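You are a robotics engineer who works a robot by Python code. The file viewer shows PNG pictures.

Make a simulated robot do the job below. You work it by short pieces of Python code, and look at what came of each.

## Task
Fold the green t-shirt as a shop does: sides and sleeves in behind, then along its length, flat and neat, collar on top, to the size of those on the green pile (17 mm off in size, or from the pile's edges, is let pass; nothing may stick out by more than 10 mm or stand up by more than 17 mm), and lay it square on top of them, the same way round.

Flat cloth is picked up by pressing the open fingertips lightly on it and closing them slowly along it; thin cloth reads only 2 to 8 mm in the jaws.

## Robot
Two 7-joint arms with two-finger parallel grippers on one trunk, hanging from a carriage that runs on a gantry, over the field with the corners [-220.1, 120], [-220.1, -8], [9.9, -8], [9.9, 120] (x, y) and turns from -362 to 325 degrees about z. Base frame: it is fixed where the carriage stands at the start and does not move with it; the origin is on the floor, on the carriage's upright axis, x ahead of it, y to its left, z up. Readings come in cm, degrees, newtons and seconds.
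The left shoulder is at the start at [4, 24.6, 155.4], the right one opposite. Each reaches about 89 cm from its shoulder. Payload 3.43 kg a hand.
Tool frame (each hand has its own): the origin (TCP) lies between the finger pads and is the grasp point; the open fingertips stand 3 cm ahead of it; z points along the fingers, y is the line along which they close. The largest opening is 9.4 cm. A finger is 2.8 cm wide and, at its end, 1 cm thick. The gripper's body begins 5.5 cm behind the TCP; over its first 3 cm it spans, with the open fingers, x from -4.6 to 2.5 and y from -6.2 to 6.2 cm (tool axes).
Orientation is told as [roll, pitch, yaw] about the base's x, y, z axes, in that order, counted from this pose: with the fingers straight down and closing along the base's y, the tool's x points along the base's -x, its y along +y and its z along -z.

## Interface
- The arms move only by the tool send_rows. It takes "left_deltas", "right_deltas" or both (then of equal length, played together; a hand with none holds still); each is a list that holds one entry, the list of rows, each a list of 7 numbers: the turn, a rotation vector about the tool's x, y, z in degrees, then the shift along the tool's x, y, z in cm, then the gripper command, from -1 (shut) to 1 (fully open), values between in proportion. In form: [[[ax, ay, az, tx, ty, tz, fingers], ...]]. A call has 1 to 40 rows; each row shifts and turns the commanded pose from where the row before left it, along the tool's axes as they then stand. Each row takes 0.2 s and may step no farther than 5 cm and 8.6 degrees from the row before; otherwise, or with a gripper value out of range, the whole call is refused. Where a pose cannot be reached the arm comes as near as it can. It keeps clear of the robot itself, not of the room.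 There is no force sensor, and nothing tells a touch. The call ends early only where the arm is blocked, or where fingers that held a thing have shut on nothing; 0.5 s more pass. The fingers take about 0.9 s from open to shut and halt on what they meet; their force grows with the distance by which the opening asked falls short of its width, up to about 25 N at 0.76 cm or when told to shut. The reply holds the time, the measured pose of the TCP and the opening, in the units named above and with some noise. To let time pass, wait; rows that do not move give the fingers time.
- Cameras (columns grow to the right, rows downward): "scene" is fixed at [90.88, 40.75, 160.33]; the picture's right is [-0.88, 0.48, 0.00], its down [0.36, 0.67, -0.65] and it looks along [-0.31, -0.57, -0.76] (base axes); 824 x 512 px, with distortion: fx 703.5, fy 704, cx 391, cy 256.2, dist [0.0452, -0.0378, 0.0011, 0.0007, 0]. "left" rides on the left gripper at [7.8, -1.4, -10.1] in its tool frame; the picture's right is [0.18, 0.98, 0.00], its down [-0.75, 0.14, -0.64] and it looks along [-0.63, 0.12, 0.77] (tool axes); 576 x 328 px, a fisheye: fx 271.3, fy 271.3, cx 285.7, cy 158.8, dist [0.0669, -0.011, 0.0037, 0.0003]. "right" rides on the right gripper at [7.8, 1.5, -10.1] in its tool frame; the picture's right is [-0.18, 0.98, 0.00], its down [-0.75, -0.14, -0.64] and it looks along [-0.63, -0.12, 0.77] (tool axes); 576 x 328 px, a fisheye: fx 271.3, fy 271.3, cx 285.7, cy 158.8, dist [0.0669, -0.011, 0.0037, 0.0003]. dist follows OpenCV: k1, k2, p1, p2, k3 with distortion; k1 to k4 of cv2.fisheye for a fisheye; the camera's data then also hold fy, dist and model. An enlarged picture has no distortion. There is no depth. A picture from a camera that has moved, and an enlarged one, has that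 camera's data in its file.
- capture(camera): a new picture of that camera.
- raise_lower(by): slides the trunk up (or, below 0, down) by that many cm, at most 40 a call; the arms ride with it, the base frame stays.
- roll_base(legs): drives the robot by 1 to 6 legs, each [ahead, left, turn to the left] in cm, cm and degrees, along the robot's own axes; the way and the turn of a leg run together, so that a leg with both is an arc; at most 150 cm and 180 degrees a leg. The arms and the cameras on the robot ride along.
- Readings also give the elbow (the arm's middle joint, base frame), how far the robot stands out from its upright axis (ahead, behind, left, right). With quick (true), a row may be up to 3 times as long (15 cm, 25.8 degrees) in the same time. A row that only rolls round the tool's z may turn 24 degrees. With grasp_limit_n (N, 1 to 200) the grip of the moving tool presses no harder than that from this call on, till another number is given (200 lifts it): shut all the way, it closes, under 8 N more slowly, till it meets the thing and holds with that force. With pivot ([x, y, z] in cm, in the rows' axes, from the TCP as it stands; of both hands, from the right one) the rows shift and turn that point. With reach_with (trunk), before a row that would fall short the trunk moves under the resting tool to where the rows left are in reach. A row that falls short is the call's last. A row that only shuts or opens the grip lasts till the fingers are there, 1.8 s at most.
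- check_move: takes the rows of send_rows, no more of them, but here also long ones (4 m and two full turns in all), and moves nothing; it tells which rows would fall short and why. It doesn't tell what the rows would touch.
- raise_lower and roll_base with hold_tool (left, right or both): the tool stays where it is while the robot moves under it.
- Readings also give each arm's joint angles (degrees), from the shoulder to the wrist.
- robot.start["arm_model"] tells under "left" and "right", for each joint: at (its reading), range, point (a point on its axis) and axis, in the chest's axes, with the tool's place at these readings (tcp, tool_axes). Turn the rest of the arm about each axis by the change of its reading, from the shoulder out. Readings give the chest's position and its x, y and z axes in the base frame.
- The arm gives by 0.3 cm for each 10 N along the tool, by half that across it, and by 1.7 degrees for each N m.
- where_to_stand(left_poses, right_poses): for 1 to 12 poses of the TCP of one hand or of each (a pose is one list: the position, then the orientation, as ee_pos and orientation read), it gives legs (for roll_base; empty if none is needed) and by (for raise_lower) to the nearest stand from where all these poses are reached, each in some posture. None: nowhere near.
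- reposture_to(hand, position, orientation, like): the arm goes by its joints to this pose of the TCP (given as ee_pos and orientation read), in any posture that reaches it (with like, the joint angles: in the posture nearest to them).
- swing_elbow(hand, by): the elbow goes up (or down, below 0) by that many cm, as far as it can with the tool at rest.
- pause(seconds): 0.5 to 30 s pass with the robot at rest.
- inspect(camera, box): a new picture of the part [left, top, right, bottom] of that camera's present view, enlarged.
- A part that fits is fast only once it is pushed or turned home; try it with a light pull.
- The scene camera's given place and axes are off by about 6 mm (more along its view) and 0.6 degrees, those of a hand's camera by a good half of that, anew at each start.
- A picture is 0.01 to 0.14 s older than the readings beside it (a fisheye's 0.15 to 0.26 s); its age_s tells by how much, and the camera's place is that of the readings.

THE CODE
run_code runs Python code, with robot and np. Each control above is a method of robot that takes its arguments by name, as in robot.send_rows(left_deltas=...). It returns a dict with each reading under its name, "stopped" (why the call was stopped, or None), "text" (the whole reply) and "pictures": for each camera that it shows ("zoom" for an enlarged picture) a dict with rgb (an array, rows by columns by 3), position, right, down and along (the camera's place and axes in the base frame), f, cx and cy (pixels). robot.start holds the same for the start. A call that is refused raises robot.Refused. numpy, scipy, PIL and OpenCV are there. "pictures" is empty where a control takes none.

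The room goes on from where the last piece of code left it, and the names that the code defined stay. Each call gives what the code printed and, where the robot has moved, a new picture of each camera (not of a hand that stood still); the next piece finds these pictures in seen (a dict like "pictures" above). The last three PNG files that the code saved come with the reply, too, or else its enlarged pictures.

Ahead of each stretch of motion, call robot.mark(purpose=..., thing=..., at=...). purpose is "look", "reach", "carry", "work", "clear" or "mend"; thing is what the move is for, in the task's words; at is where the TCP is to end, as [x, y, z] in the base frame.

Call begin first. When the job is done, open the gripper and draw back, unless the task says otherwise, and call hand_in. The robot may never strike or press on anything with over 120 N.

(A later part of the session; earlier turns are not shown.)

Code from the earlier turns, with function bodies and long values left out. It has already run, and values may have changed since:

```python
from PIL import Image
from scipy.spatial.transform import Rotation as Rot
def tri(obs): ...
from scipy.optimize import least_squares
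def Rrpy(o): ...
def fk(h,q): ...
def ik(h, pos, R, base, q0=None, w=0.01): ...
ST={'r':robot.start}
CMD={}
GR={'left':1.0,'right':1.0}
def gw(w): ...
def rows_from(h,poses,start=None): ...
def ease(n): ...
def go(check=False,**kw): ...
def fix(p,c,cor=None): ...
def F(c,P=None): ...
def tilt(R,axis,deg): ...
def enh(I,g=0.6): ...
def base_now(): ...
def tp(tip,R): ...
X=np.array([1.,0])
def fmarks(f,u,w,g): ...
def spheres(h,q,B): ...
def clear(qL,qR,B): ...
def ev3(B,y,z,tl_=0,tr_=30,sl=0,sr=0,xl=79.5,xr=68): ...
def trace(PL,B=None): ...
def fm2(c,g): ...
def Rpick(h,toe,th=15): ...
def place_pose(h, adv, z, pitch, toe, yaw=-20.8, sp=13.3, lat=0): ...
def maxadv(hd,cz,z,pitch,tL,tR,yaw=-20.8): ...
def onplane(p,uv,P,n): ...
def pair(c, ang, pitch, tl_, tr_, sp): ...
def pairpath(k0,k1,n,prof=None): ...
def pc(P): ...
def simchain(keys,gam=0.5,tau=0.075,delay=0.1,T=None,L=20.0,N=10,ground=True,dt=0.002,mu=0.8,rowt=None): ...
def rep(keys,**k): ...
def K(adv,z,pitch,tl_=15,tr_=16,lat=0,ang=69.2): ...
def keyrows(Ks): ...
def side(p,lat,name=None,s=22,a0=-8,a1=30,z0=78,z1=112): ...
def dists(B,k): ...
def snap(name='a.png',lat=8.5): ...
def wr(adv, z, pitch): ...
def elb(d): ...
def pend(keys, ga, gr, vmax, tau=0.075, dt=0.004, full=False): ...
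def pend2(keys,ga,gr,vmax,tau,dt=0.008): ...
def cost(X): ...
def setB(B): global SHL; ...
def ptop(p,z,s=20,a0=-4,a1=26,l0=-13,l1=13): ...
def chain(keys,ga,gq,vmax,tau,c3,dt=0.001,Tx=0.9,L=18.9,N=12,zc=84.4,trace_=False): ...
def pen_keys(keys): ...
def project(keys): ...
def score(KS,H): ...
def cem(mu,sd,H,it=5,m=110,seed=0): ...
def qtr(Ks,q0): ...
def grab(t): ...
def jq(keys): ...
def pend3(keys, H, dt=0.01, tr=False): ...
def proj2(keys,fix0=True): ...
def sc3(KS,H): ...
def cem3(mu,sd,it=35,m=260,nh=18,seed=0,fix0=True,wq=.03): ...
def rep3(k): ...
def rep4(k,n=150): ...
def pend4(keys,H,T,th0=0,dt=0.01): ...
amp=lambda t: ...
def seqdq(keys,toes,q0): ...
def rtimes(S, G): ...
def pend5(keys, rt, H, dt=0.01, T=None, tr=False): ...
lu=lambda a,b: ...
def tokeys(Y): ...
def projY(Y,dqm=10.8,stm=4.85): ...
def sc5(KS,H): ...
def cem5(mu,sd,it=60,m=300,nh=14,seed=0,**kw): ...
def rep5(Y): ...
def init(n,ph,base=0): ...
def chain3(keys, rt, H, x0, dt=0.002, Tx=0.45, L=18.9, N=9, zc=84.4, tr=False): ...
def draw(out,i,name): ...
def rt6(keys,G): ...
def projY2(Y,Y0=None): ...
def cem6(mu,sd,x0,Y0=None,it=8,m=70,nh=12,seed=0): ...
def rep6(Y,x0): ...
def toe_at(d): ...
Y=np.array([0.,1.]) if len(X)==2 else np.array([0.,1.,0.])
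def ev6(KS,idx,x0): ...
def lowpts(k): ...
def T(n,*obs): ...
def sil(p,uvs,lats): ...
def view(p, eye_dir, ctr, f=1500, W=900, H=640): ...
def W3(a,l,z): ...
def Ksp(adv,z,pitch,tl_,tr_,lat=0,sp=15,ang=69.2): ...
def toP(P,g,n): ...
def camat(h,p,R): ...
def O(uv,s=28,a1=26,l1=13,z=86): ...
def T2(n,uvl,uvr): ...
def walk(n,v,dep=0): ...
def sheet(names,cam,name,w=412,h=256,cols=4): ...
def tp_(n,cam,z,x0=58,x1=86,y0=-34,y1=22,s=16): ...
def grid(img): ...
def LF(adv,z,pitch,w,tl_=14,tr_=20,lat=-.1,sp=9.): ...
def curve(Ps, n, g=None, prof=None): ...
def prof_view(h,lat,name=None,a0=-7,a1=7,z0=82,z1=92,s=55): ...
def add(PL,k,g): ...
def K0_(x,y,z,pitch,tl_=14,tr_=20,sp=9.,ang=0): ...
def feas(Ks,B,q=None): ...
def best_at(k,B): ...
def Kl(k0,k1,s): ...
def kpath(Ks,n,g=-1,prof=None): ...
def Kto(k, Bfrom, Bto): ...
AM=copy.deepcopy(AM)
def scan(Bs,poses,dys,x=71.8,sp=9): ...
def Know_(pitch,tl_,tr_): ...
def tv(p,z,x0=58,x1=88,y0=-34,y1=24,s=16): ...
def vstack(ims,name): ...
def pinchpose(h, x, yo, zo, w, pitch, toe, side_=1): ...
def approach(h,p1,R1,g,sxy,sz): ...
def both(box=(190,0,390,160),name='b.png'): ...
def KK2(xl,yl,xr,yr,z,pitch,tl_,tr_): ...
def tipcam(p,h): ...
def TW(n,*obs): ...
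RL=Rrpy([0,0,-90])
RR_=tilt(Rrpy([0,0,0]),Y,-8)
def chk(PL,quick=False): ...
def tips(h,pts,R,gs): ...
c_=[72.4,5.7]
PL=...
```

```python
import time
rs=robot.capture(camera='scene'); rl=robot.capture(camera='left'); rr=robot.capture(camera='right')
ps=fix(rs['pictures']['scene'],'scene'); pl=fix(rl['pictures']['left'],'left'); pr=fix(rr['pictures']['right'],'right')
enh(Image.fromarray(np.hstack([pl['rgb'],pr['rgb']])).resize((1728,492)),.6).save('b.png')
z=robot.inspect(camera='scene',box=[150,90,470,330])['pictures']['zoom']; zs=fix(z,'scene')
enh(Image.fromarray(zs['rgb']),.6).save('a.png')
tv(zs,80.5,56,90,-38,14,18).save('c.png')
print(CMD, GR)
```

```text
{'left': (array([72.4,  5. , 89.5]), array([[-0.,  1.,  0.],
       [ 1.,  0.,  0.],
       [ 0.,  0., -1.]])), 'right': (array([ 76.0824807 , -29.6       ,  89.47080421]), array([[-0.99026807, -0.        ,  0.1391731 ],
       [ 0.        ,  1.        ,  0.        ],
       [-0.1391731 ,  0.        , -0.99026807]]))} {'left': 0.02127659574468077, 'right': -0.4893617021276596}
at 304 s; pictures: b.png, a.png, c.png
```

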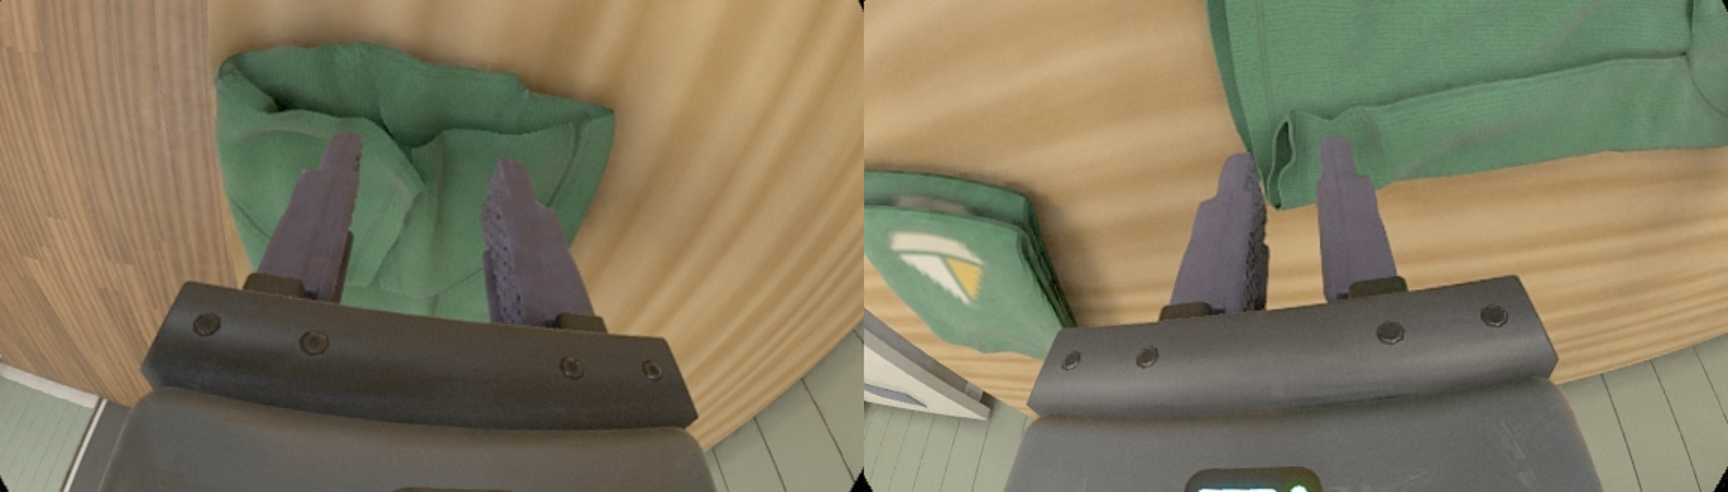

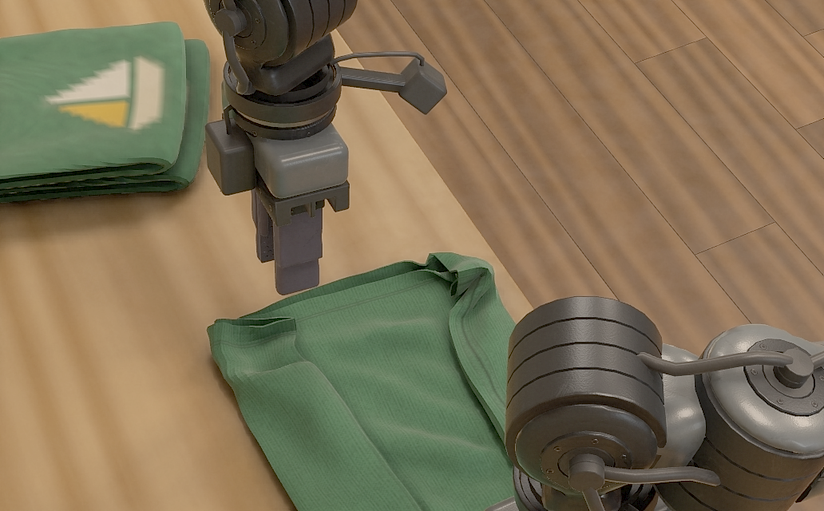

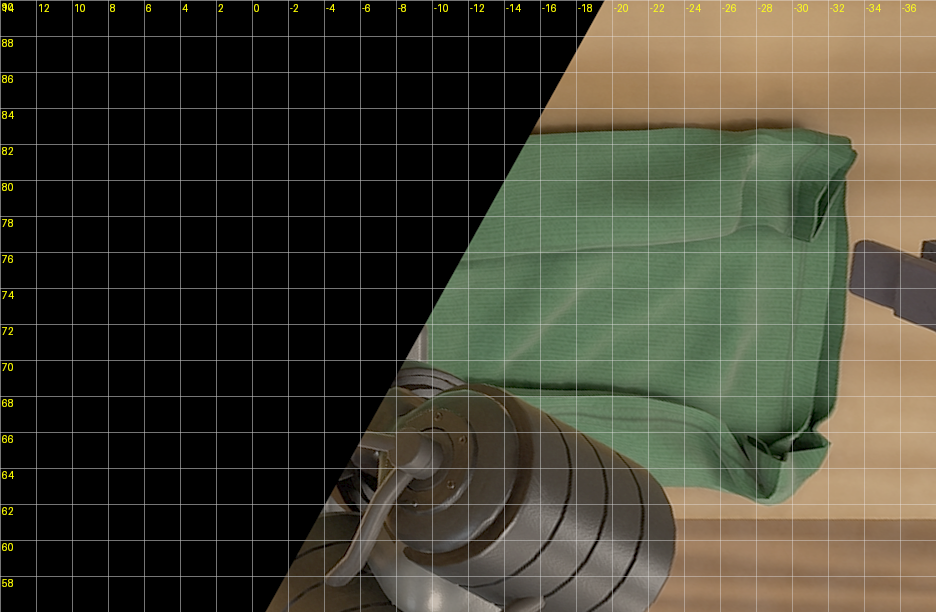

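```python
z=robot.inspect(camera='left',box=[120,10,430,220])['pictures']['zoom']; zl=fix(z,'left')
enh(Image.fromarray(zl['rgb']),.6).resize((1240,840)).save('a.png')
tv(pl,80.6,56,90,-16,16,24).save('b.png')
tv(pr,80.6,56,90,-38,-4,24).save('c.png')
```

```text
at 304 s; pictures: a.png, b.png, c.png
```

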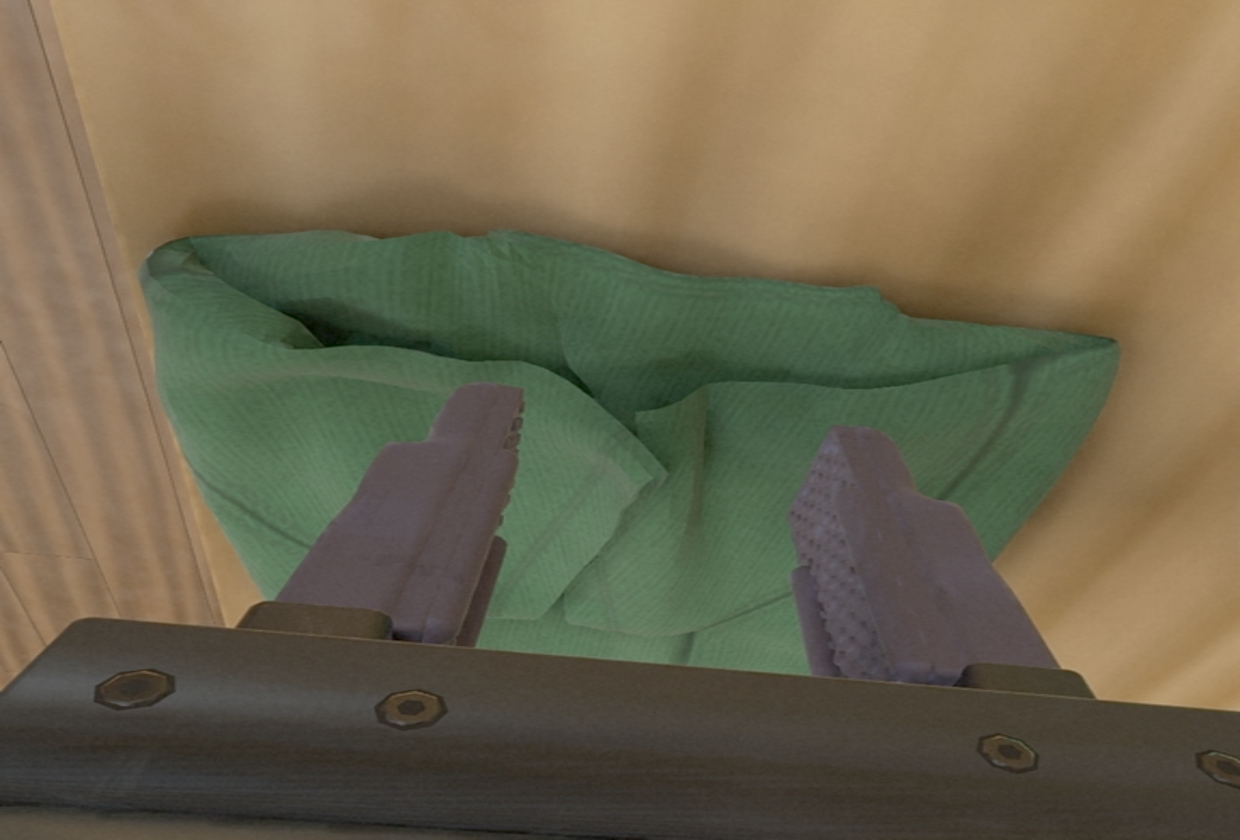

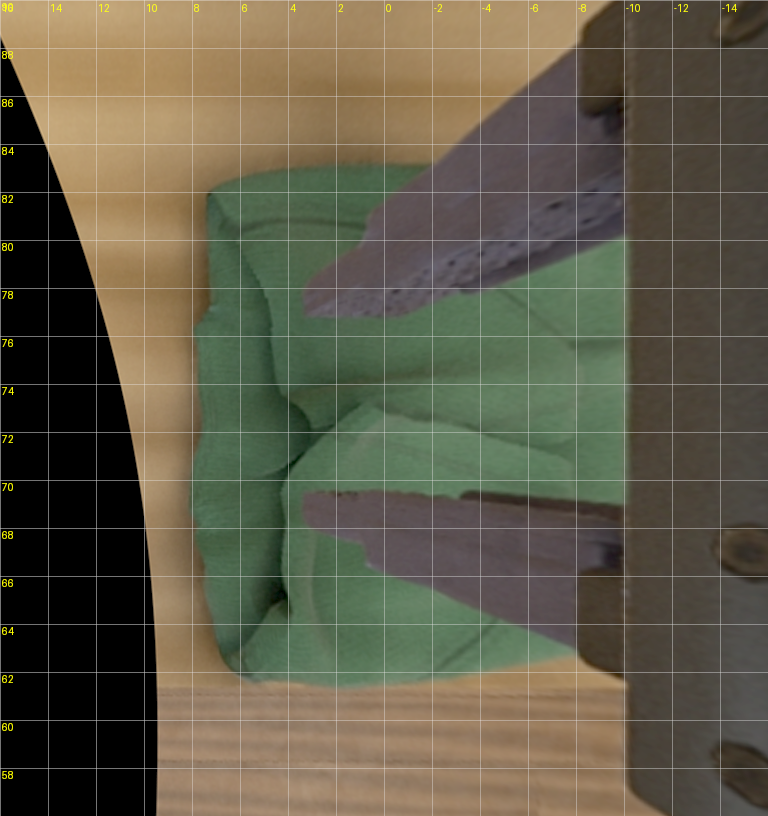

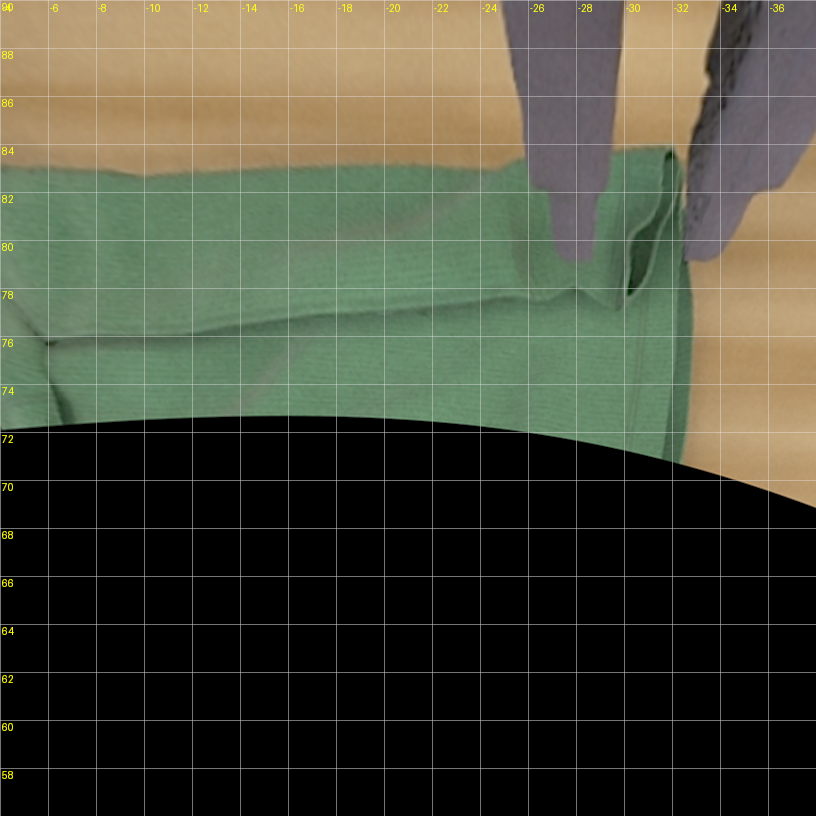

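```python
z=robot.inspect(camera='right',box=[225,50,345,150])['pictures']['zoom']; zr=fix(z,'right'); 
enh(Image.fromarray(zr['rgb']),.6).save('a.png')
z=robot.inspect(camera='scene',box=[220,180,360,280])['pictures']['zoom']; zs2=fix(z,'scene'); enh(Image.fromarray(zs2['rgb']),.6).save('b.png')
print(zr['rgb'].shape, zs2['rgb'].shape)
pl0=pl; zl0=zl
print(base_now()); print(ST['r']['left_joint angles'],ST['r']['right_joint angles'])
for j in robot.start['arm_model']['left']['joints'] if 'joints' in robot.start['arm_model']['left'] else []: print(j)
```

```text
(576, 576, 3) (511, 824, 3)
(9.89, -7.68, -3.4, 123.68)
[38.4, -8.2, 2.3, 70.9, -23.2, -110.7, -61.7] [87.1, 13.3, -103.1, 44.2, -71.0, 3.9, 119.3]
at 304 s; pictures: a.png, b.png
```

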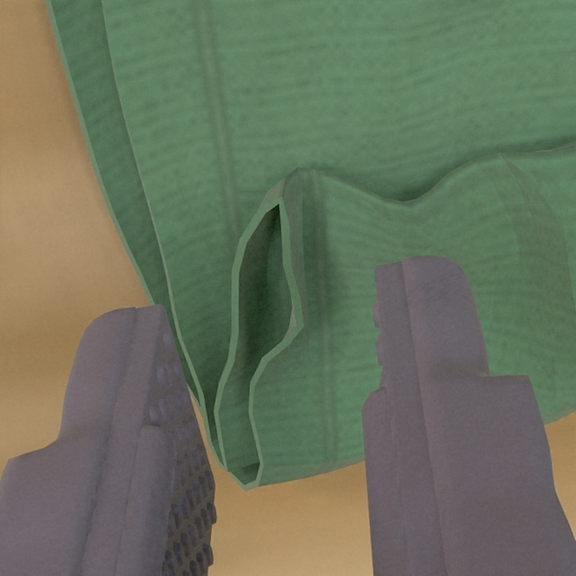

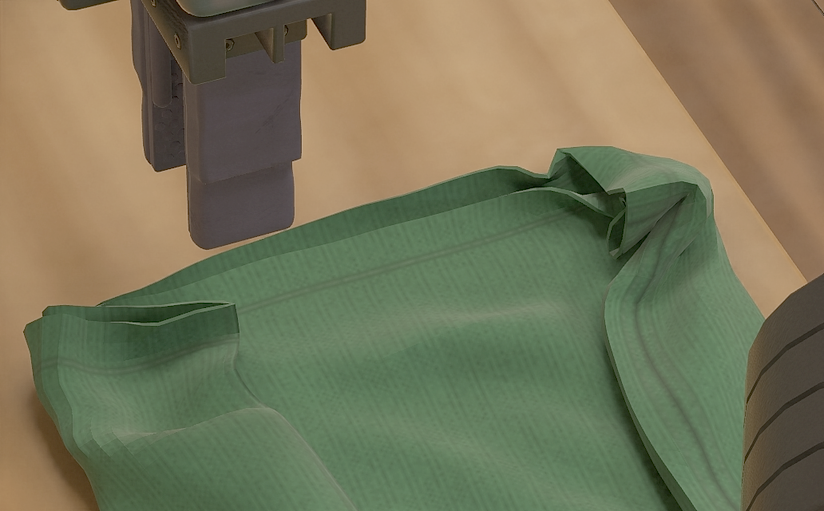

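```python
print(AM['left']['range'],AM['right']['range'])
B=base_now(); qL=np.array(ST['r']['left_joint angles']); qR=np.array(ST['r']['right_joint angles'])
for yaw in (0,-179.9):
    R_=Rrpy([0,0,yaw])
    for nm,tip,lean,toe in (('pinch',(70.5,3,81),12,0),('hold',(62,2,90),35,0),('lay',(77.5,3,81.5),12,-5)):
        Rr=tilt(tilt(R_,Y,toe),X,-lean); s=ik('left',*tp(tip,Rr),B,q0=qL); print(yaw,nm,Rr[:,2].round(2),s)
for yaw in (90,-90):
    for nm,tip,lean in (('pinch',(74,1,80.5),20),('lay',(68.5,1,81),20)):
        Rr=tilt(Rrpy([0,0,yaw]),X,lean); s=ik('right',*tp(tip,Rr),B,q0=qR); 
        sl=ik('left',*tp((62,2,90),tilt(Rrpy([0,0,-179.9]),X,-35)),B,q0=qL)
        sl0=ik('left',*tp((62,2,90),tilt(Rrpy([0,0,0]),X,-35)),B,q0=qL)
        print(yaw,nm,Rr[:,2].round(2),Rr[:,0].round(2),s,clear(sl[0],s[0],B),clear(sl0[0],s[0],B))
```

```text
[[-66.0, 170.0], [-23.0, 147.0], [-147.0, 147.0], [17.5, 144.0], [-80, 80], [-111, 111], [-172.0, 172.0]] [[-66.0, 170.0], [-23.0, 147.0], [-147.0, 147.0], [17.5, 144.0], [-80, 80], [-111, 111], [-172.0, 172.0]]
0 pinch [ 0.   -0.21 -0.98] (array([  31.,  -10.,   -0.,   73.,   17., -104.,   -8.]), 0.0, 0.0)
0 hold [ 0.   -0.57 -0.82] (array([  19.,  -22.,   11.,  100.,   23., -110.,  -21.]), 3.98, 8.3)
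0 lay [ 0.09 -0.21 -0.97] (array([ 42., -10.,   4.,  56.,  18., -92., -11.]), 0.0, 0.0)
-179.9 pinch [ 0.   -0.21 -0.98] (array([  39.,  -14.,   26.,   62.,  -66., -106., -124.]), 0.0, 0.0)
-179.9 hold [ 0.   -0.57 -0.82] (array([  20.,  -22.,   11.,   99.,   -4., -110., -171.]), 3.98, 14.6)
-179.9 lay [ 0.09 -0.21 -0.97] (array([  49.,   -2.,    8.,   43.,  -58.,  -85., -122.]), 0.0, 0.0)
90 pinch [ 0.    0.34 -0.94] [-0.   -0.94 -0.34] (array([  80.,  -22., -146.,   19.,  -27.,   50.,   78.]), 0.91, 1.2) (np.float64(1.3), (5, 0)) (np.float64(2.4), (6, 0))
90 lay [ 0.    0.34 -0.94] [-0.   -0.94 -0.34] (array([  85.,  -12., -123.,   43.,  -45.,   29.,   65.]), 0.0, 0.0) (np.float64(-3.3), (5, 0)) (np.float64(-2.1), (6, 0))
-90 pinch [ 0.    0.34 -0.94] [-0.    0.94  0.34] (array([ 59., -22.,  -0.,  19., -27., -71., 131.]), 0.88, 1.0) (np.float64(1.4), (7, 7)) (np.float64(3.4), (6, 1))
-90 lay [ 0.    0.34 -0.94] [-0.    0.94  0.34] (array([ 54., -18., -15.,  29., -63., -66., 171.]), 0.0, 0.0) (np.float64(-2.2), (5, 1)) (np.float64(-1.1), (6, 1))
at 304 s; pictures: none, as the robot has not moved
```

```python
def RLy(yaw,toe,lean): return tilt(tilt(Rrpy([0,0,yaw]),Y,toe),X,-lean)
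print(RLy(0,-35,15)[:,2])
def RRy(yaw,toe,lean): return tilt(tilt(Rrpy([0,0,yaw]),Y,toe),X,lean)
def evalB(B,yl,yr,verbose=False):
    Ls=[tp((70.5,3,81),RLy(yl,-5,12)),tp((60.5,3.5,89.5),RLy(yl,-35,20)),tp((77.5,3,81.5),RLy(yl,-5,12))]
    Rs=[tp((77.3,-30,80.8),RRy(0,-8,0)),tp((71.5,-32,81),RRy(0,-8,0)),tp((74,1,80.5),RRy(yr,0,20)),tp((68.5,1,81),RRy(yr,0,20)),tp((66,-27,81.5),RRy(0,-8,0)),tp((73.5,-32,81),RRy(0,-8,0))]
    q=qL; ql=[]; e=0
    for P in Ls:
        s=ik('left',*P,B,q0=q); q=s[0]; ql.append(q); e=max(e,s[1],s[2]/3)
    q=qR; qr=[]
    for P in Rs:
        s=ik('right',*P,B,q0=q); q=s[0]; qr.append(q); e=max(e,s[1],s[2]/3)
    c=min(clear(ql[1],qr[2],B)[0],clear(ql[1],qr[3],B)[0])
    if verbose: print(np.array(ql)); print(np.array(qr))
    return round(e,2),float(c)
for B in [(9.89,-7.68,-3.4,123.68),(9.89,-7.68,5,123.68),(9.89,-7.68,10,123.68),(9.89,-2,-3.4,123.68),(9.89,-7.68,-3.4,119)]:
    for yl in (0,-179.9):
        for yr in (90,-90,0):
            print(B,yl,yr,evalB(B,yl,yr))
```

```text
[ 0.57357644 -0.21201215 -0.79124012]
(9.89, -7.68, -3.4, 123.68) 0 90 (0.91, 4.0)
(9.89, -7.68, -3.4, 123.68) 0 -90 (0.88, 5.1)
(9.89, -7.68, -3.4, 123.68) 0 0 (0.91, 2.2)
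(9.89, -7.68, -3.4, 123.68) -179.9 90 (0.91, 3.6)
(9.89, -7.68, -3.4, 123.68) -179.9 -90 (0.88, 4.5)
(9.89, -7.68, -3.4, 123.68) -179.9 0 (0.91, 1.7)
(9.89, -7.68, 5, 123.68) 0 90 (0, 3.0)
(9.89, -7.68, 5, 123.68) 0 -90 (0, 5.4)
(9.89, -7.68, 5, 123.68) 0 0 (0, 0.6)
(9.89, -7.68, 5, 123.68) -179.9 90 (0, 3.0)
(9.89, -7.68, 5, 123.68) -179.9 -90 (0, 5.4)
(9.89, -7.68, 5, 123.68) -179.9 0 (0, 0.8)
(9.89, -7.68, 10, 123.68) 0 90 (0, 3.8)
(9.89, -7.68, 10, 123.68) 0 -90 (0, 4.9)
(9.89, -7.68, 10, 123.68) 0 0 (0, 1.5)
(9.89, -7.68, 10, 123.68) -179.9 90 (0, 3.8)
(9.89, -7.68, 10, 123.68) -179.9 -90 (0, 4.7)
(9.89, -7.68, 10, 123.68) -179.9 0 (0, 1.4)
(9.89, -2, -3.4, 123.68) 0 90 (0, 3.8)
(9.89, -2, -3.4, 123.68) 0 -90 (0, 4.5)
(9.89, -2, -3.4, 123.68) 0 0 (0, 2.2)
(9.89, -2, -3.4, 123.68) -179.9 90 (0, 3.8)
(9.89, -2, -3.4, 123.68) -179.9 -90 (0, 4.5)
(9.89, -2, -3.4, 123.68) -179.9 0 (0, 1.9)
(9.89, -7.68, -3.4, 119) 0 90 (0.06, 4.1)
(9.89, -7.68, -3.4, 119) 0 -90 (0.24, 4.9)
(9.89, -7.68, -3.4, 119) 0 0 (0.06, 1.7)
(9.89, -7.68, -3.4, 119) -179.9 90 (0.06, 3.9)
(9.89, -7.68, -3.4, 119) -179.9 -90 (0.24, 4.6)
(9.89, -7.68, -3.4, 119) -179.9 0 (0.06, 1.1)
at 304 s; pictures: none, as the robot has not moved
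```

```python
for n,a,b in (('corner',(283,192),(235,304)),('mid front',(298,322),(155,325)),('fold',(255,485),(45,310)),('seam valley',(410,202),(237,375)),('bump',(505,153),(258,408))):
    try: X_,e=tri([(zr,a),(zs2,b)]); print(n,X_.round(2),e)
    except Exception as ex: print(ex)
```

```text
corner [ 76.75 -29.82  81.78] [0.0, 0.0]
mid front [ 79.12 -30.04  81.94] [0.01, 0.01]
fold [ 81.86 -31.36  82.82] [0.01, 0.01]
seam valley [ 77.65 -27.85  81.16] [0.07, 0.07]
bump [ 77.41 -26.37  80.95] [0.14, 0.14]
at 304 s; pictures: none, as the robot has not moved
```

```python
RLp=RLy(0,-5,12)
robot.mark(purpose='reach',thing='green t-shirt (far flap hem corner, near sleeve)',at=list(tp((77.8,-30.0,80.8),RR_)[0]))
PL=curve([{'left':tp((70.3,3.0,85.0),RLp)}],15,g=gw(3.2))
s=ease(11); 
PL['right']=approach('right',tp((77.8,-30.0,80.8),RR_)[0],RR_,gw(2.8),list(np.clip(np.array(s)*2.2,0,1)),s)
PL['right']+= [PL['right'][-1][:2]+(gw(2.8),)]*4
if chk(PL): go(**PL)
both((200,30,380,170))
```

```text
left hand would fall short: row 11, 12, 13, 14 (row 11: the arm would meet the robot's body; short by 0.2 cm and 7.0 degrees; another posture of the arm reaches the last pose; with reach_with the robot looks for a place from which the rows are in reach) {'left': (0.2, 7.1), 'right': (0.7, 0.0)}
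at 304 s; pictures: scene, b.png
```

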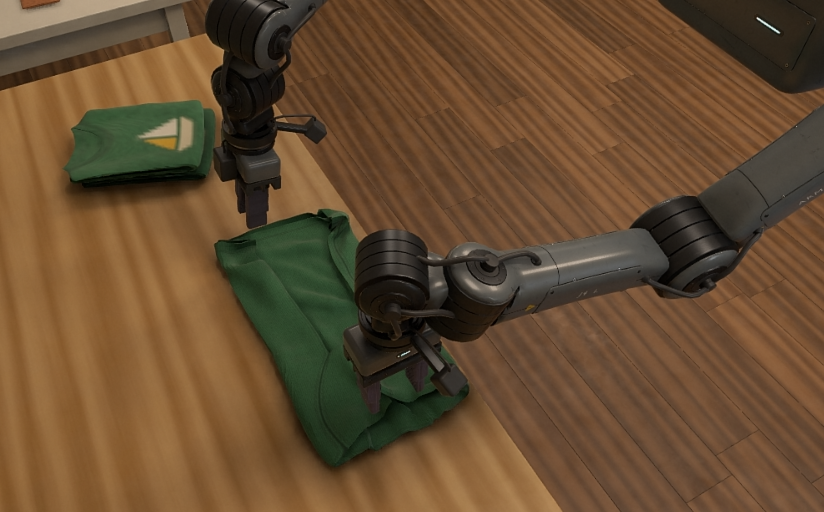

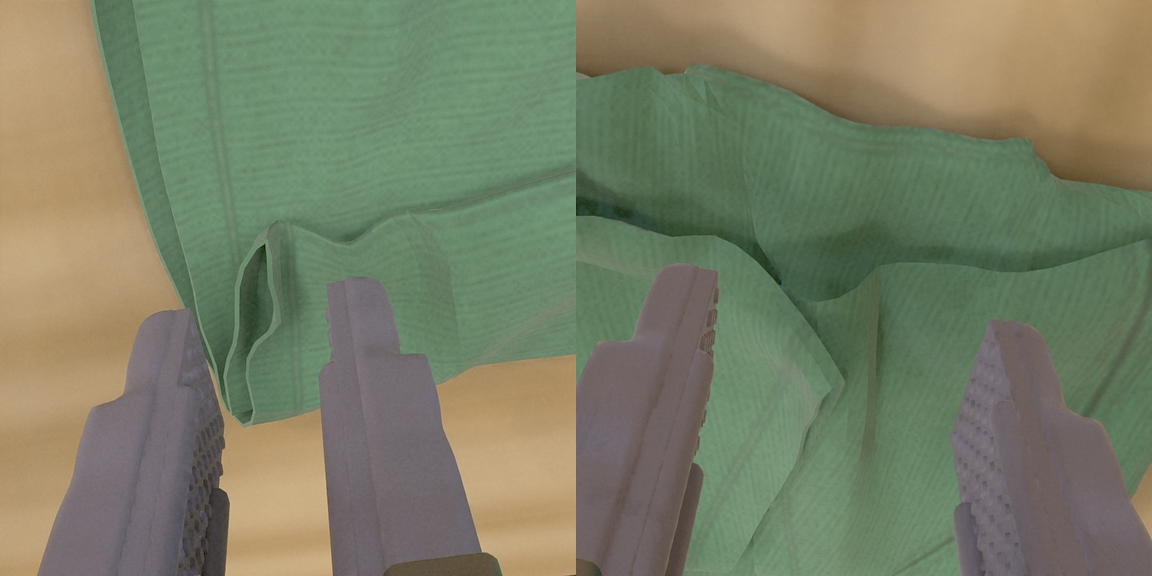

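```python
RLp=RLy(-179.9,-8,12)
PL=curve([{'left':tp((70.3,3.0,85.0),RLp)}],15,g=gw(3.2))
s=ease(11); 
PL['right']=approach('right',tp((77.8,-30.0,80.8),RR_)[0],RR_,gw(2.8),list(np.clip(np.array(s)*2.2,0,1)),s)
PL['right']+= [PL['right'][-1][:2]+(gw(2.8),)]*4
if chk(PL): go(**PL)
zr,zl=both((200,30,380,170))
```

```text
every row is in reach {'left': (0.3, 7.0), 'right': (0.7, 0.0)}
t 308.5 stopped None chest [9.88, -7.69, 123.63] base [9.87, -7.71, -3.4]
  left [69.89, 3.49, 87.85] [12.2, 7.7, -178.4] w 3.33 q [30.1, -16.4, 16.5, 82.5, -39.4, -105.0, -146.3]
  right [77.36, -30.11, 83.8] [0.0, -8.2, 0.1] w 2.82 q [80.9, 4.0, -108.6, 24.4, -65.6, 10.4, 112.1]
  err left [ 0.01 -0.13 -0.06]
  err right [-0.02 -0.11  0.03]
at 309 s; pictures: scene, right, left, b.png
```

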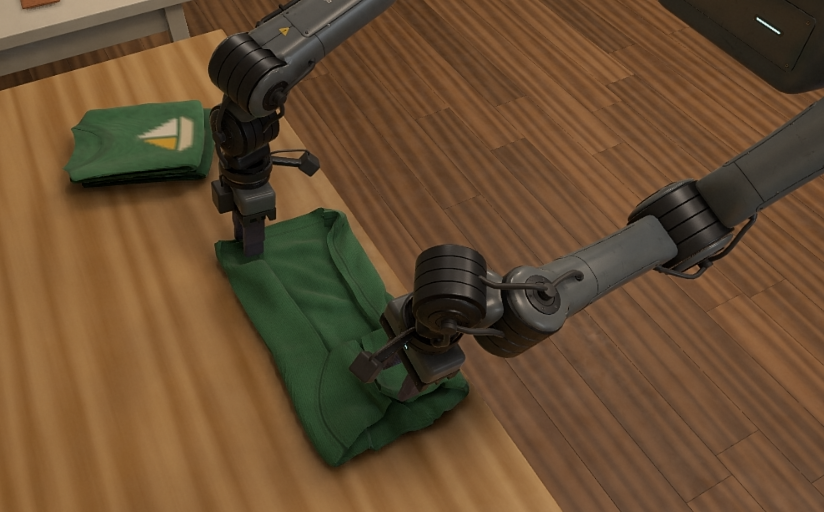

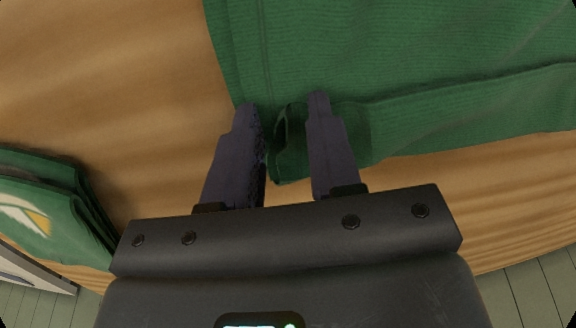

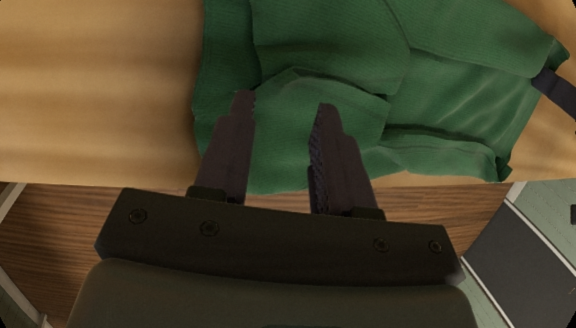

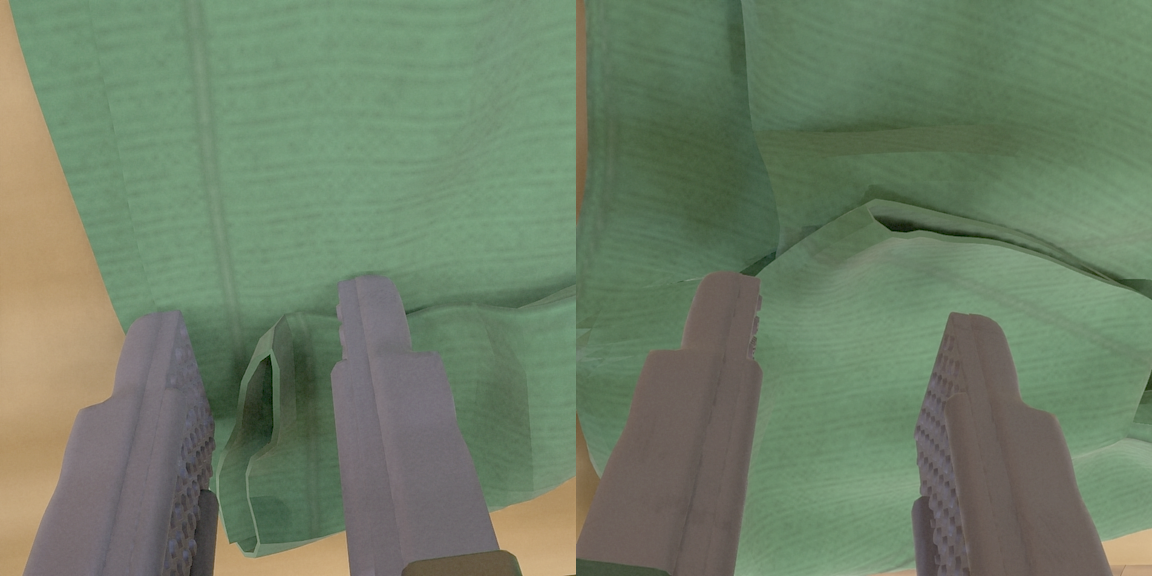

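```python
h0,w0=zl0['rgb'].shape[:2]; k0=np.array([w0/1240,h0/840]); print(w0,h0)
for n,a,b in (('near cuff corner',(665,475),(299,200)),('far corner',(638,412),(202,255)),('far ridge',(708,382),(181,132))):
    print(n,*tri([(zl0,np.array(a)*k0),(zl,b)]))
pl=F('left')
z=robot.inspect(camera='left',box=[170,0,430,210])['pictures']['zoom']; zl1=fix(z,'left'); enh(Image.fromarray(zl1['rgb']),.55).resize((1040,840)).save('a.png'); print(zl1['rgb'].shape)
vstack([tv(pl,81.5,58,80,-12,12,24),tv(pl0,81.5,58,80,-12,12,24)],'b.png')
z=robot.inspect(camera='scene',box=[300,300,480,480])['pictures']['zoom']; zs=fix(z,'scene'); enh(Image.fromarray(zs['rgb']),.55).save('c.png')
```

```text
576 576
near cuff corner [72.95  2.29 83.55] [0.1, 0.1]
far corner [71.89  4.23 83.73] [0.33, 0.33]
far ridge [73.47  4.35 81.04] [0.18, 0.18]
(576, 576, 3)
at 309 s; pictures: a.png, b.png, c.png
```

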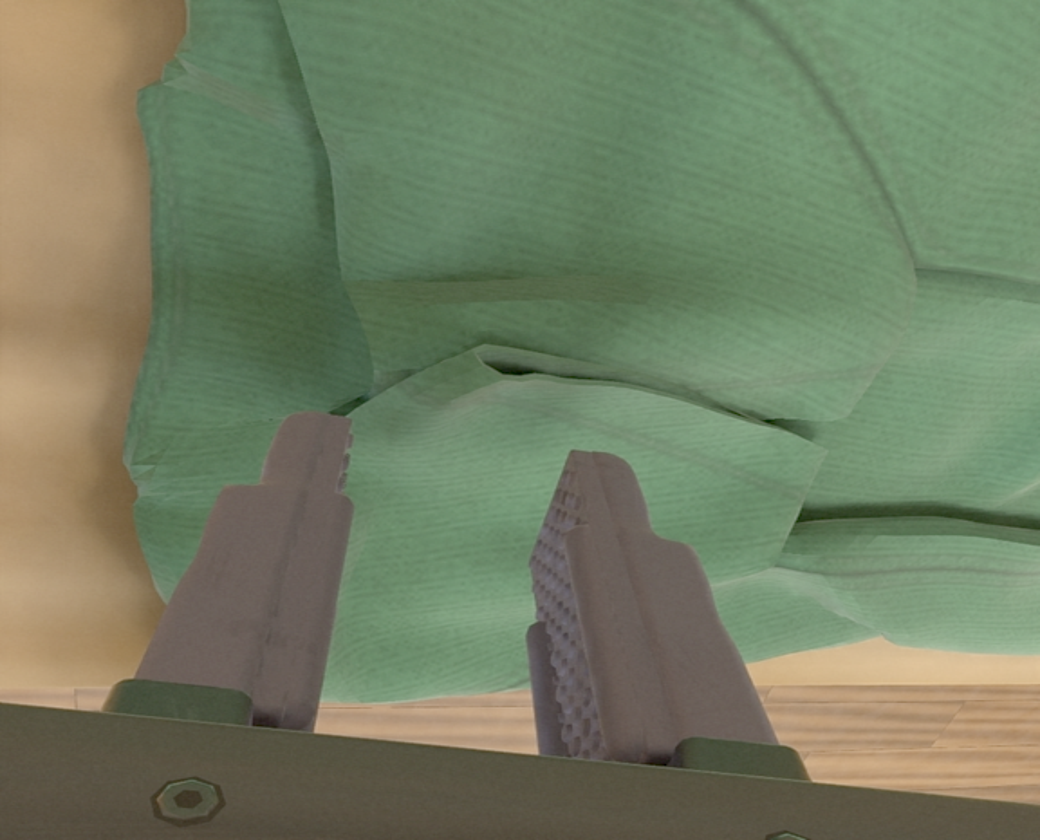

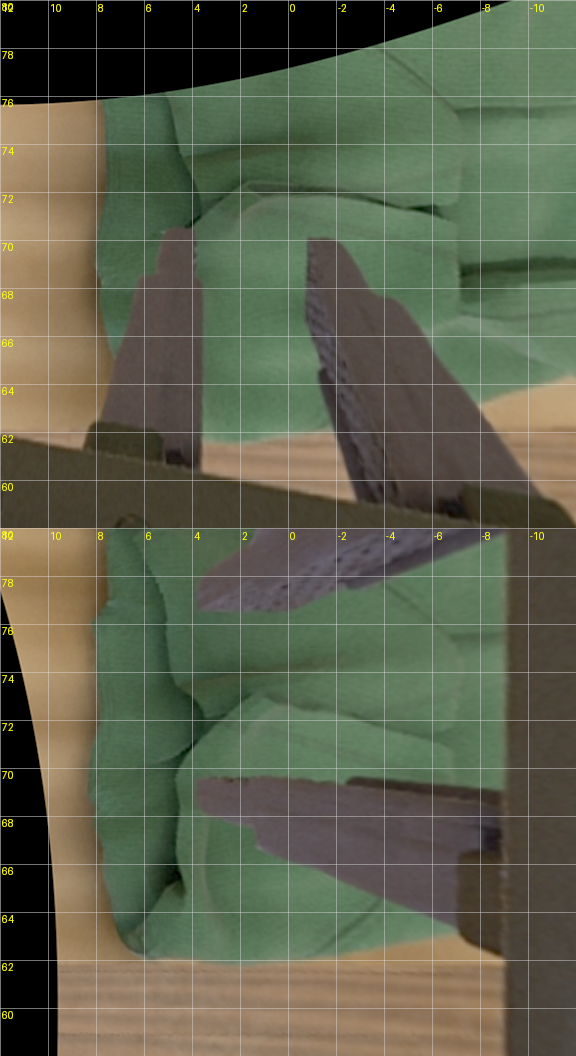

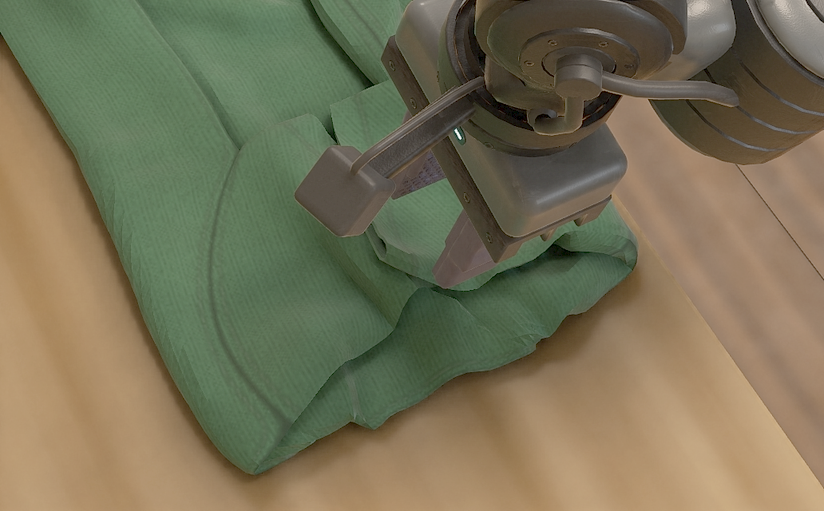

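```python
k1=np.array([576/1040,576/840])
for n,a,b in (('near cuff corner',(483,347),(382,256)),('far corner',(375,392),(417,289)),('far ridge',(345,285),(396,327)),('far lower corner',(850,417),(313,115)),('near lower corner',(827,452),(331,104)),('far armpit',(917,268),(240,148)),('neck notch',(175,65),(355,423))):
    print(n,*tri([(zl1,np.array(a)*k1),(zs,b)]))
print('near upper edge',*tri([(zl0,np.array((545,365))*k0),(zs,(455,290))]))
z=robot.inspect(camera='scene',box=[340,370,480,470])['pictures']['zoom']; zs3=fix(z,'scene'); enh(Image.fromarray(zs3['rgb']),.5).save('c.png')
```

```text
near cuff corner [72.64  1.9  82.55] [0.03, 0.03]
far corner [71.56  3.62 81.86] [0.36, 0.36]
far ridge [73.16  4.11 80.17] [0.04, 0.04]
far lower corner [72.19 -5.57 83.48] [0.04, 0.04]
near lower corner [70.93 -6.3  82.47] [0.03, 0.03]
far armpit [75.47 -6.74 81.69] [0.08, 0.08]
neck notch [76.8   7.25 80.15] [0.08, 0.08]
near upper edge [69.91  3.71 79.74] [0.11, 0.11]
at 309 s; pictures: c.png
```

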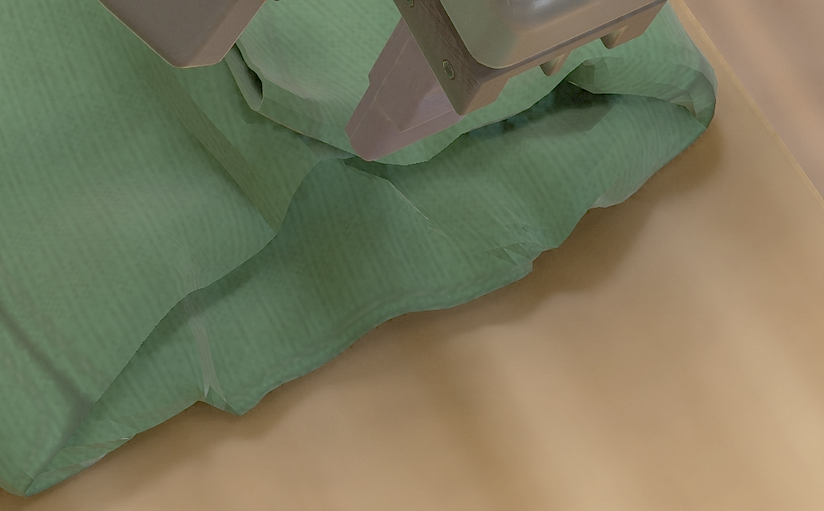

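```python
RLg=RLy(-179.9,-5,55)
robot.mark(purpose='work',thing='green t-shirt (far flap: hem corner further in)',at=list(tp((71.9,-31.1,81.3),RRy(0,-8,35))[0]))
# right: shut, then the arc
p0,Rr0=CMD['right']
rows=[(p0,Rr0,g) for g in (gw(2.0),gw(1.3),-1,-1,-1,-1,-1)]
PLl=curve([{'left':tp((69.5,5.5,86),RLy(-179.9,-6,35))},{'left':tp((68.3,7.6,84.0),RLg)}],10,g=gw(2.6))
PL={'left':PLl['left'],'right':rows+[rows[-1]]*3}
if chk(PL): go(**PL)
zr,zl=both((200,30,380,170))
```

```text
left hand would fall short: row 2, 3, 4, 5, 6, 7, 8, 9 (row 2: the arm would meet the robot's body; short by 0.6 cm and 4.0 degrees; another posture of the arm reaches the last pose; with reach_with the robot looks for a place from which the rows are in reach) {'left': (1.0, 5.7), 'right': (0.0, 0.0)}
at 309 s; pictures: scene, b.png
```

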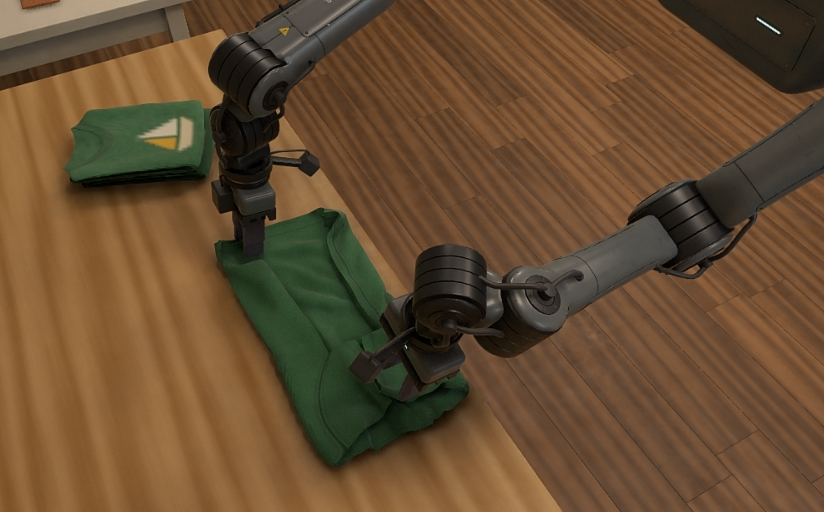

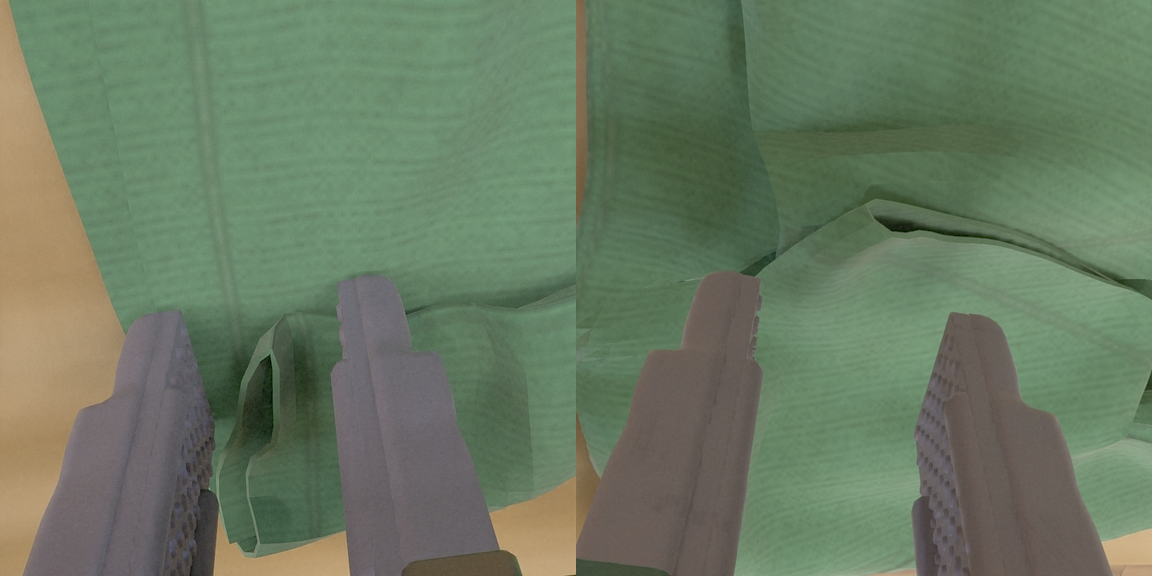

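```python
def RLz(toe,lean,yz): return Rot.from_euler('z',yz,degrees=True).as_matrix()@RLy(-179.9,toe,lean)
for yz in (15,25,35):
    Rg=RLz(0,55,yz); d=Rg[:,2]
    PLl=curve([{'left':tp((69,5.5,86),RLz(-8,35,yz*.8))},{'left':tp(np.array((68.3,3.6,82.4))-d*3.5,Rg)}],10,g=gw(2.6))
    print(yz,d.round(2)); chk(PLl); print(ik('left',*PLl['left'][-1][:2],base_now(),q0=ST['r']['left_joint angles']))
```

```text
15 [ 0.21 -0.79 -0.57]
left hand would fall short: row 2, 3, 4, 5, 6, 7, 8, 9 (row 2: the arm would meet the robot's body; short by 0.6 cm and 4.0 degrees; another posture of the arm reaches the last pose; with reach_with the robot looks for a place from which the rows are in reach) {'left': (0.9, 6.2)}
(array([  53.,  -22.,   91.,   66.,  -67., -110., -152.]), 3.77, 0.8)
25 [ 0.35 -0.74 -0.57]
left hand would fall short: row 2, 3, 4, 5, 6, 7, 8, 9 (row 2: the arm would meet the robot's body; short by 0.6 cm and 5.0 degrees; another posture of the arm reaches the last pose; with reach_with the robot looks for a place from which the rows are in reach) {'left': (0.9, 7.0)}
(array([  56.,  -22.,  100.,   69.,  -79., -110., -141.]), 4.35, 2.0)
35 [ 0.47 -0.67 -0.57]
left hand would fall short: row 2, 3, 4, 5, 6, 7, 8, 9 (row 2: the arm would meet the robot's body; short by 0.6 cm and 6.0 degrees; another posture of the arm reaches the last pose; with reach_with the robot looks for a place from which the rows are in reach) {'left': (0.9, 8.1)}
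(array([ 13.,  10.,  13.,  93., -79., -34., -67.]), 0.0, 0.0)
at 309 s; pictures: scene
```

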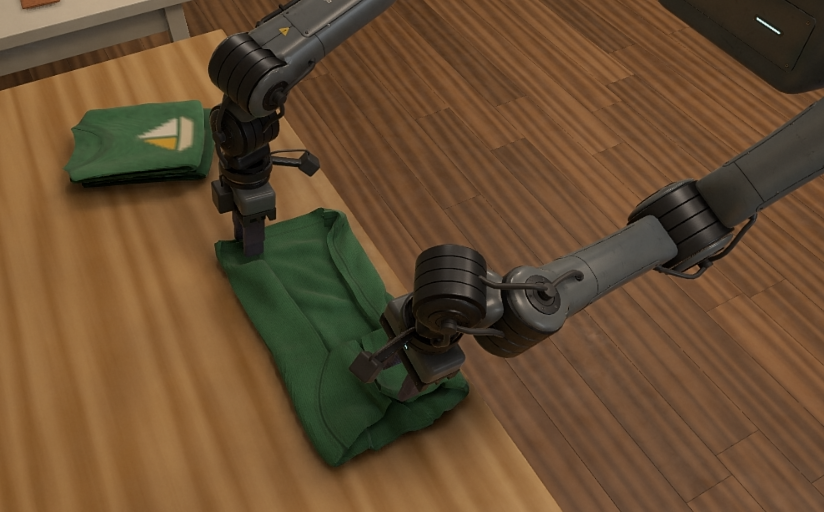

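```python
B=base_now(); qL=np.array(ST['r']['left_joint angles']); print(ST['r'].get('left_elbow'),[k for k in ST['r'].keys()])
def ikq3(h,pos,R,B,q3,q0):
    Rb=Rot.from_euler('z',B[2],degrees=True).as_matrix()
    p=Rb.T@(np.array(pos)-[B[0],B[1],B[3]]);Rt=Rb.T@R; rg=np.array(AM[h]['range']); q0=np.clip(np.array(q0,float),rg[:,0]+1.1,rg[:,1]-1.1)
    def f(q):
        a,b,_=fk(h,q);return np.r_[a-p,Rot.from_matrix(b@Rt.T).as_rotvec()*30,(q[2]-q3)*0.2]
    s=least_squares(f,q0,bounds=(rg[:,0]+1,rg[:,1]-1)); e=f(s.x); el=Rb@fk(h,s.x)[2][3]+[B[0],B[1],B[3]]
    return s.x.round(0),round(float(np.linalg.norm(e[:6])),2),el.round(0)
for nm,P in (('now',CMD['left']),('grip',tp((68.3,3.6,82.4),RLz(0,55,10))),('hold',tp((61,4,88),RLz(-45,50,5)))):
    print(nm); q=qL
    for q3 in (16,0,-15,-30,-45,-60,-80):
        s=ikq3('left',*P,B,q3,q); q=s[0]; print('  ',s)
```

```text
[33.8, 6.9, 96.81] ['stopped', 'text', 'time', 'left_ee_pos', 'left_orientation', 'left_grip_width', 'left_joint angles', 'left_elbow', 'right_ee_pos', 'right_orientation', 'right_grip_width', 'right_joint angles', 'right_elbow', "left joints allow a turn about the tool's z of", "right joints allow a turn about the tool's z of", 'trunk travel left (down, up)', 'robot x, y, heading', 'stands out', 'chest position', 'chest axes', 'pictures']
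now
   (array([  30.,  -16.,   16.,   83.,  -38., -105., -147.]), 0.0, array([34.,  7., 97.]))
   (array([  27.,  -11.,    2.,   86.,   -3., -104., -171.]), 0.36, array([33.,  9., 95.]))
   (array([  26.,   -9.,   -3.,   87.,    3., -104., -171.]), 1.79, array([33., 10., 95.]))
   (array([  26.,   -7.,   -8.,   87.,    8., -104., -171.]), 3.24, array([33., 11., 95.]))
   (array([  26.,   -5.,  -14.,   88.,   14., -104., -171.]), 4.71, array([33., 12., 95.]))
   (array([  27.,   -2.,  -20.,   89.,   20., -105., -171.]), 6.24, array([33., 13., 95.]))
   (array([  28.,    2.,  -28.,   91.,   29., -106., -171.]), 8.49, array([33., 15., 95.]))
grip
   (array([  43.,  -22.,   57.,   66.,  -28., -103., -171.]), 6.91, array([ 38.,   5., 101.]))
   (array([  41.,  -22.,   51.,   67.,  -23., -102., -171.]), 8.37, array([ 37.,   5., 101.]))
   (array([  39.,  -22.,   44.,   70.,  -18., -101., -171.]), 9.93, array([ 37.,   5., 100.]))
   (array([  35.,  -22.,   35.,   74.,  -11., -102., -171.]), 11.99, array([35.,  4., 99.]))
   (array([  25.,  -22.,   17.,   90.,    5., -103., -171.]), 15.39, array([30.,  4., 96.]))
   (array([  20.,  -22.,   11.,   96.,   10., -103., -171.]), 16.45, array([28.,  4., 95.]))
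   (array([  16.,  -22.,    6.,  100.,   14., -102., -171.]), 17.35, array([26.,  4., 94.]))
hold
   (array([ -10.,  -10.,   16.,  121.,  -55.,  -43., -108.]), 0.0, array([12., 12., 90.]))
   (array([-12.,  13.,   0., 122., -37., -37., -96.]), 0.0, array([12., 25., 91.]))
   (array([ -9.,  33., -15., 123., -22., -33., -84.]), 0.0, array([15., 35., 95.]))
   (array([ -1.,  47., -30., 123., -10., -32., -76.]), 0.0, array([19., 40., 99.]))
   (array([  9.,  55., -45., 123.,  -1., -31., -70.]), 0.0, array([ 22.,  43., 103.]))
   (array([ 21.,  60., -60., 123.,   5., -32., -66.]), 0.0, array([ 25.,  44., 106.]))
   (array([ 37.,  63., -80., 123.,  12., -32., -61.]), 0.0, array([ 28.,  45., 110.]))
at 309 s; pictures: none, as the robot has not moved
```

```python
def quiet(PL):
    t=robot.check_move(**{h+'_deltas':[rows_from(h,PL[h])] for h in PL})['text']; return t[:130]
for yz,toe in ((10,0),(20,0),(20,-10),(30,0)):
    Rg=RLz(toe,55,yz); d=Rg[:,2]
    for t1,l1 in ((-35,10),(-50,12)):
        PLl=curve([{'left':tp((70.5,3.5,85.5),RLz(t1,l1,0))},{'left':tp((69,5.5,85.5),RLz(t1*.7,45,yz*.8))},{'left':tp(np.array((68.3,3.6,82.4))-d*3.5,Rg)}],14,g=gw(2.6))
        print(yz,toe,t1,d.round(2),Rg[:,0].round(2),quiet(PLl))
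```

```text
10 0 -35 [ 0.14 -0.81 -0.57] [ 0.98  0.17 -0.  ] left hand would fall short: row 3, 4, 5, 6, 7, 8, 9, 10, 11, 12, 13 (row 3: the arm would meet the robot's body; short by 0.4 cm a
10 0 -50 [ 0.14 -0.81 -0.57] [ 0.98  0.17 -0.  ] left hand would fall short: row 3, 4, 5, 6, 7, 8, 9, 10, 11, 12, 13 (row 3: the arm would meet the robot's body; short by 0.4 cm a
20 0 -35 [ 0.28 -0.77 -0.57] [ 0.94  0.34 -0.  ] left hand would fall short: row 4, 5, 6, 7, 8, 9, 10, 11, 12, 13 (row 4: the arm would meet the robot's body; short by 0.4 cm and 
20 0 -50 [ 0.28 -0.77 -0.57] [ 0.94  0.34 -0.  ] left hand would fall short: row 3, 4, 5, 6, 7, 8, 9, 10, 11, 12, 13 (row 3: the arm would meet the robot's body; short by 0.5 cm a
20 -10 -35 [ 0.44 -0.7  -0.56] [0.88 0.47 0.1 ] left hand would fall short: row 4, 5, 6, 7, 8, 9, 10, 11, 12, 13 (row 4: the arm would meet the robot's body; short by 0.4 cm and 
20 -10 -50 [ 0.44 -0.7  -0.56] [0.88 0.47 0.1 ] left hand would fall short: row 3, 4, 5, 6, 7, 8, 9, 10, 11, 12, 13 (row 3: the arm would meet the robot's body; short by 0.5 cm a
30 0 -35 [ 0.41 -0.71 -0.57] [ 0.87  0.5  -0.  ] left hand would fall short: row 4, 5, 6, 7, 8, 9, 10, 11, 12, 13 (row 4: the arm would meet the robot's body; short by 0.4 cm and 
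30 0 -50 [ 0.41 -0.71 -0.57] [ 0.87  0.5  -0.  ] every row is in reach
at 309 s; pictures: scene
```

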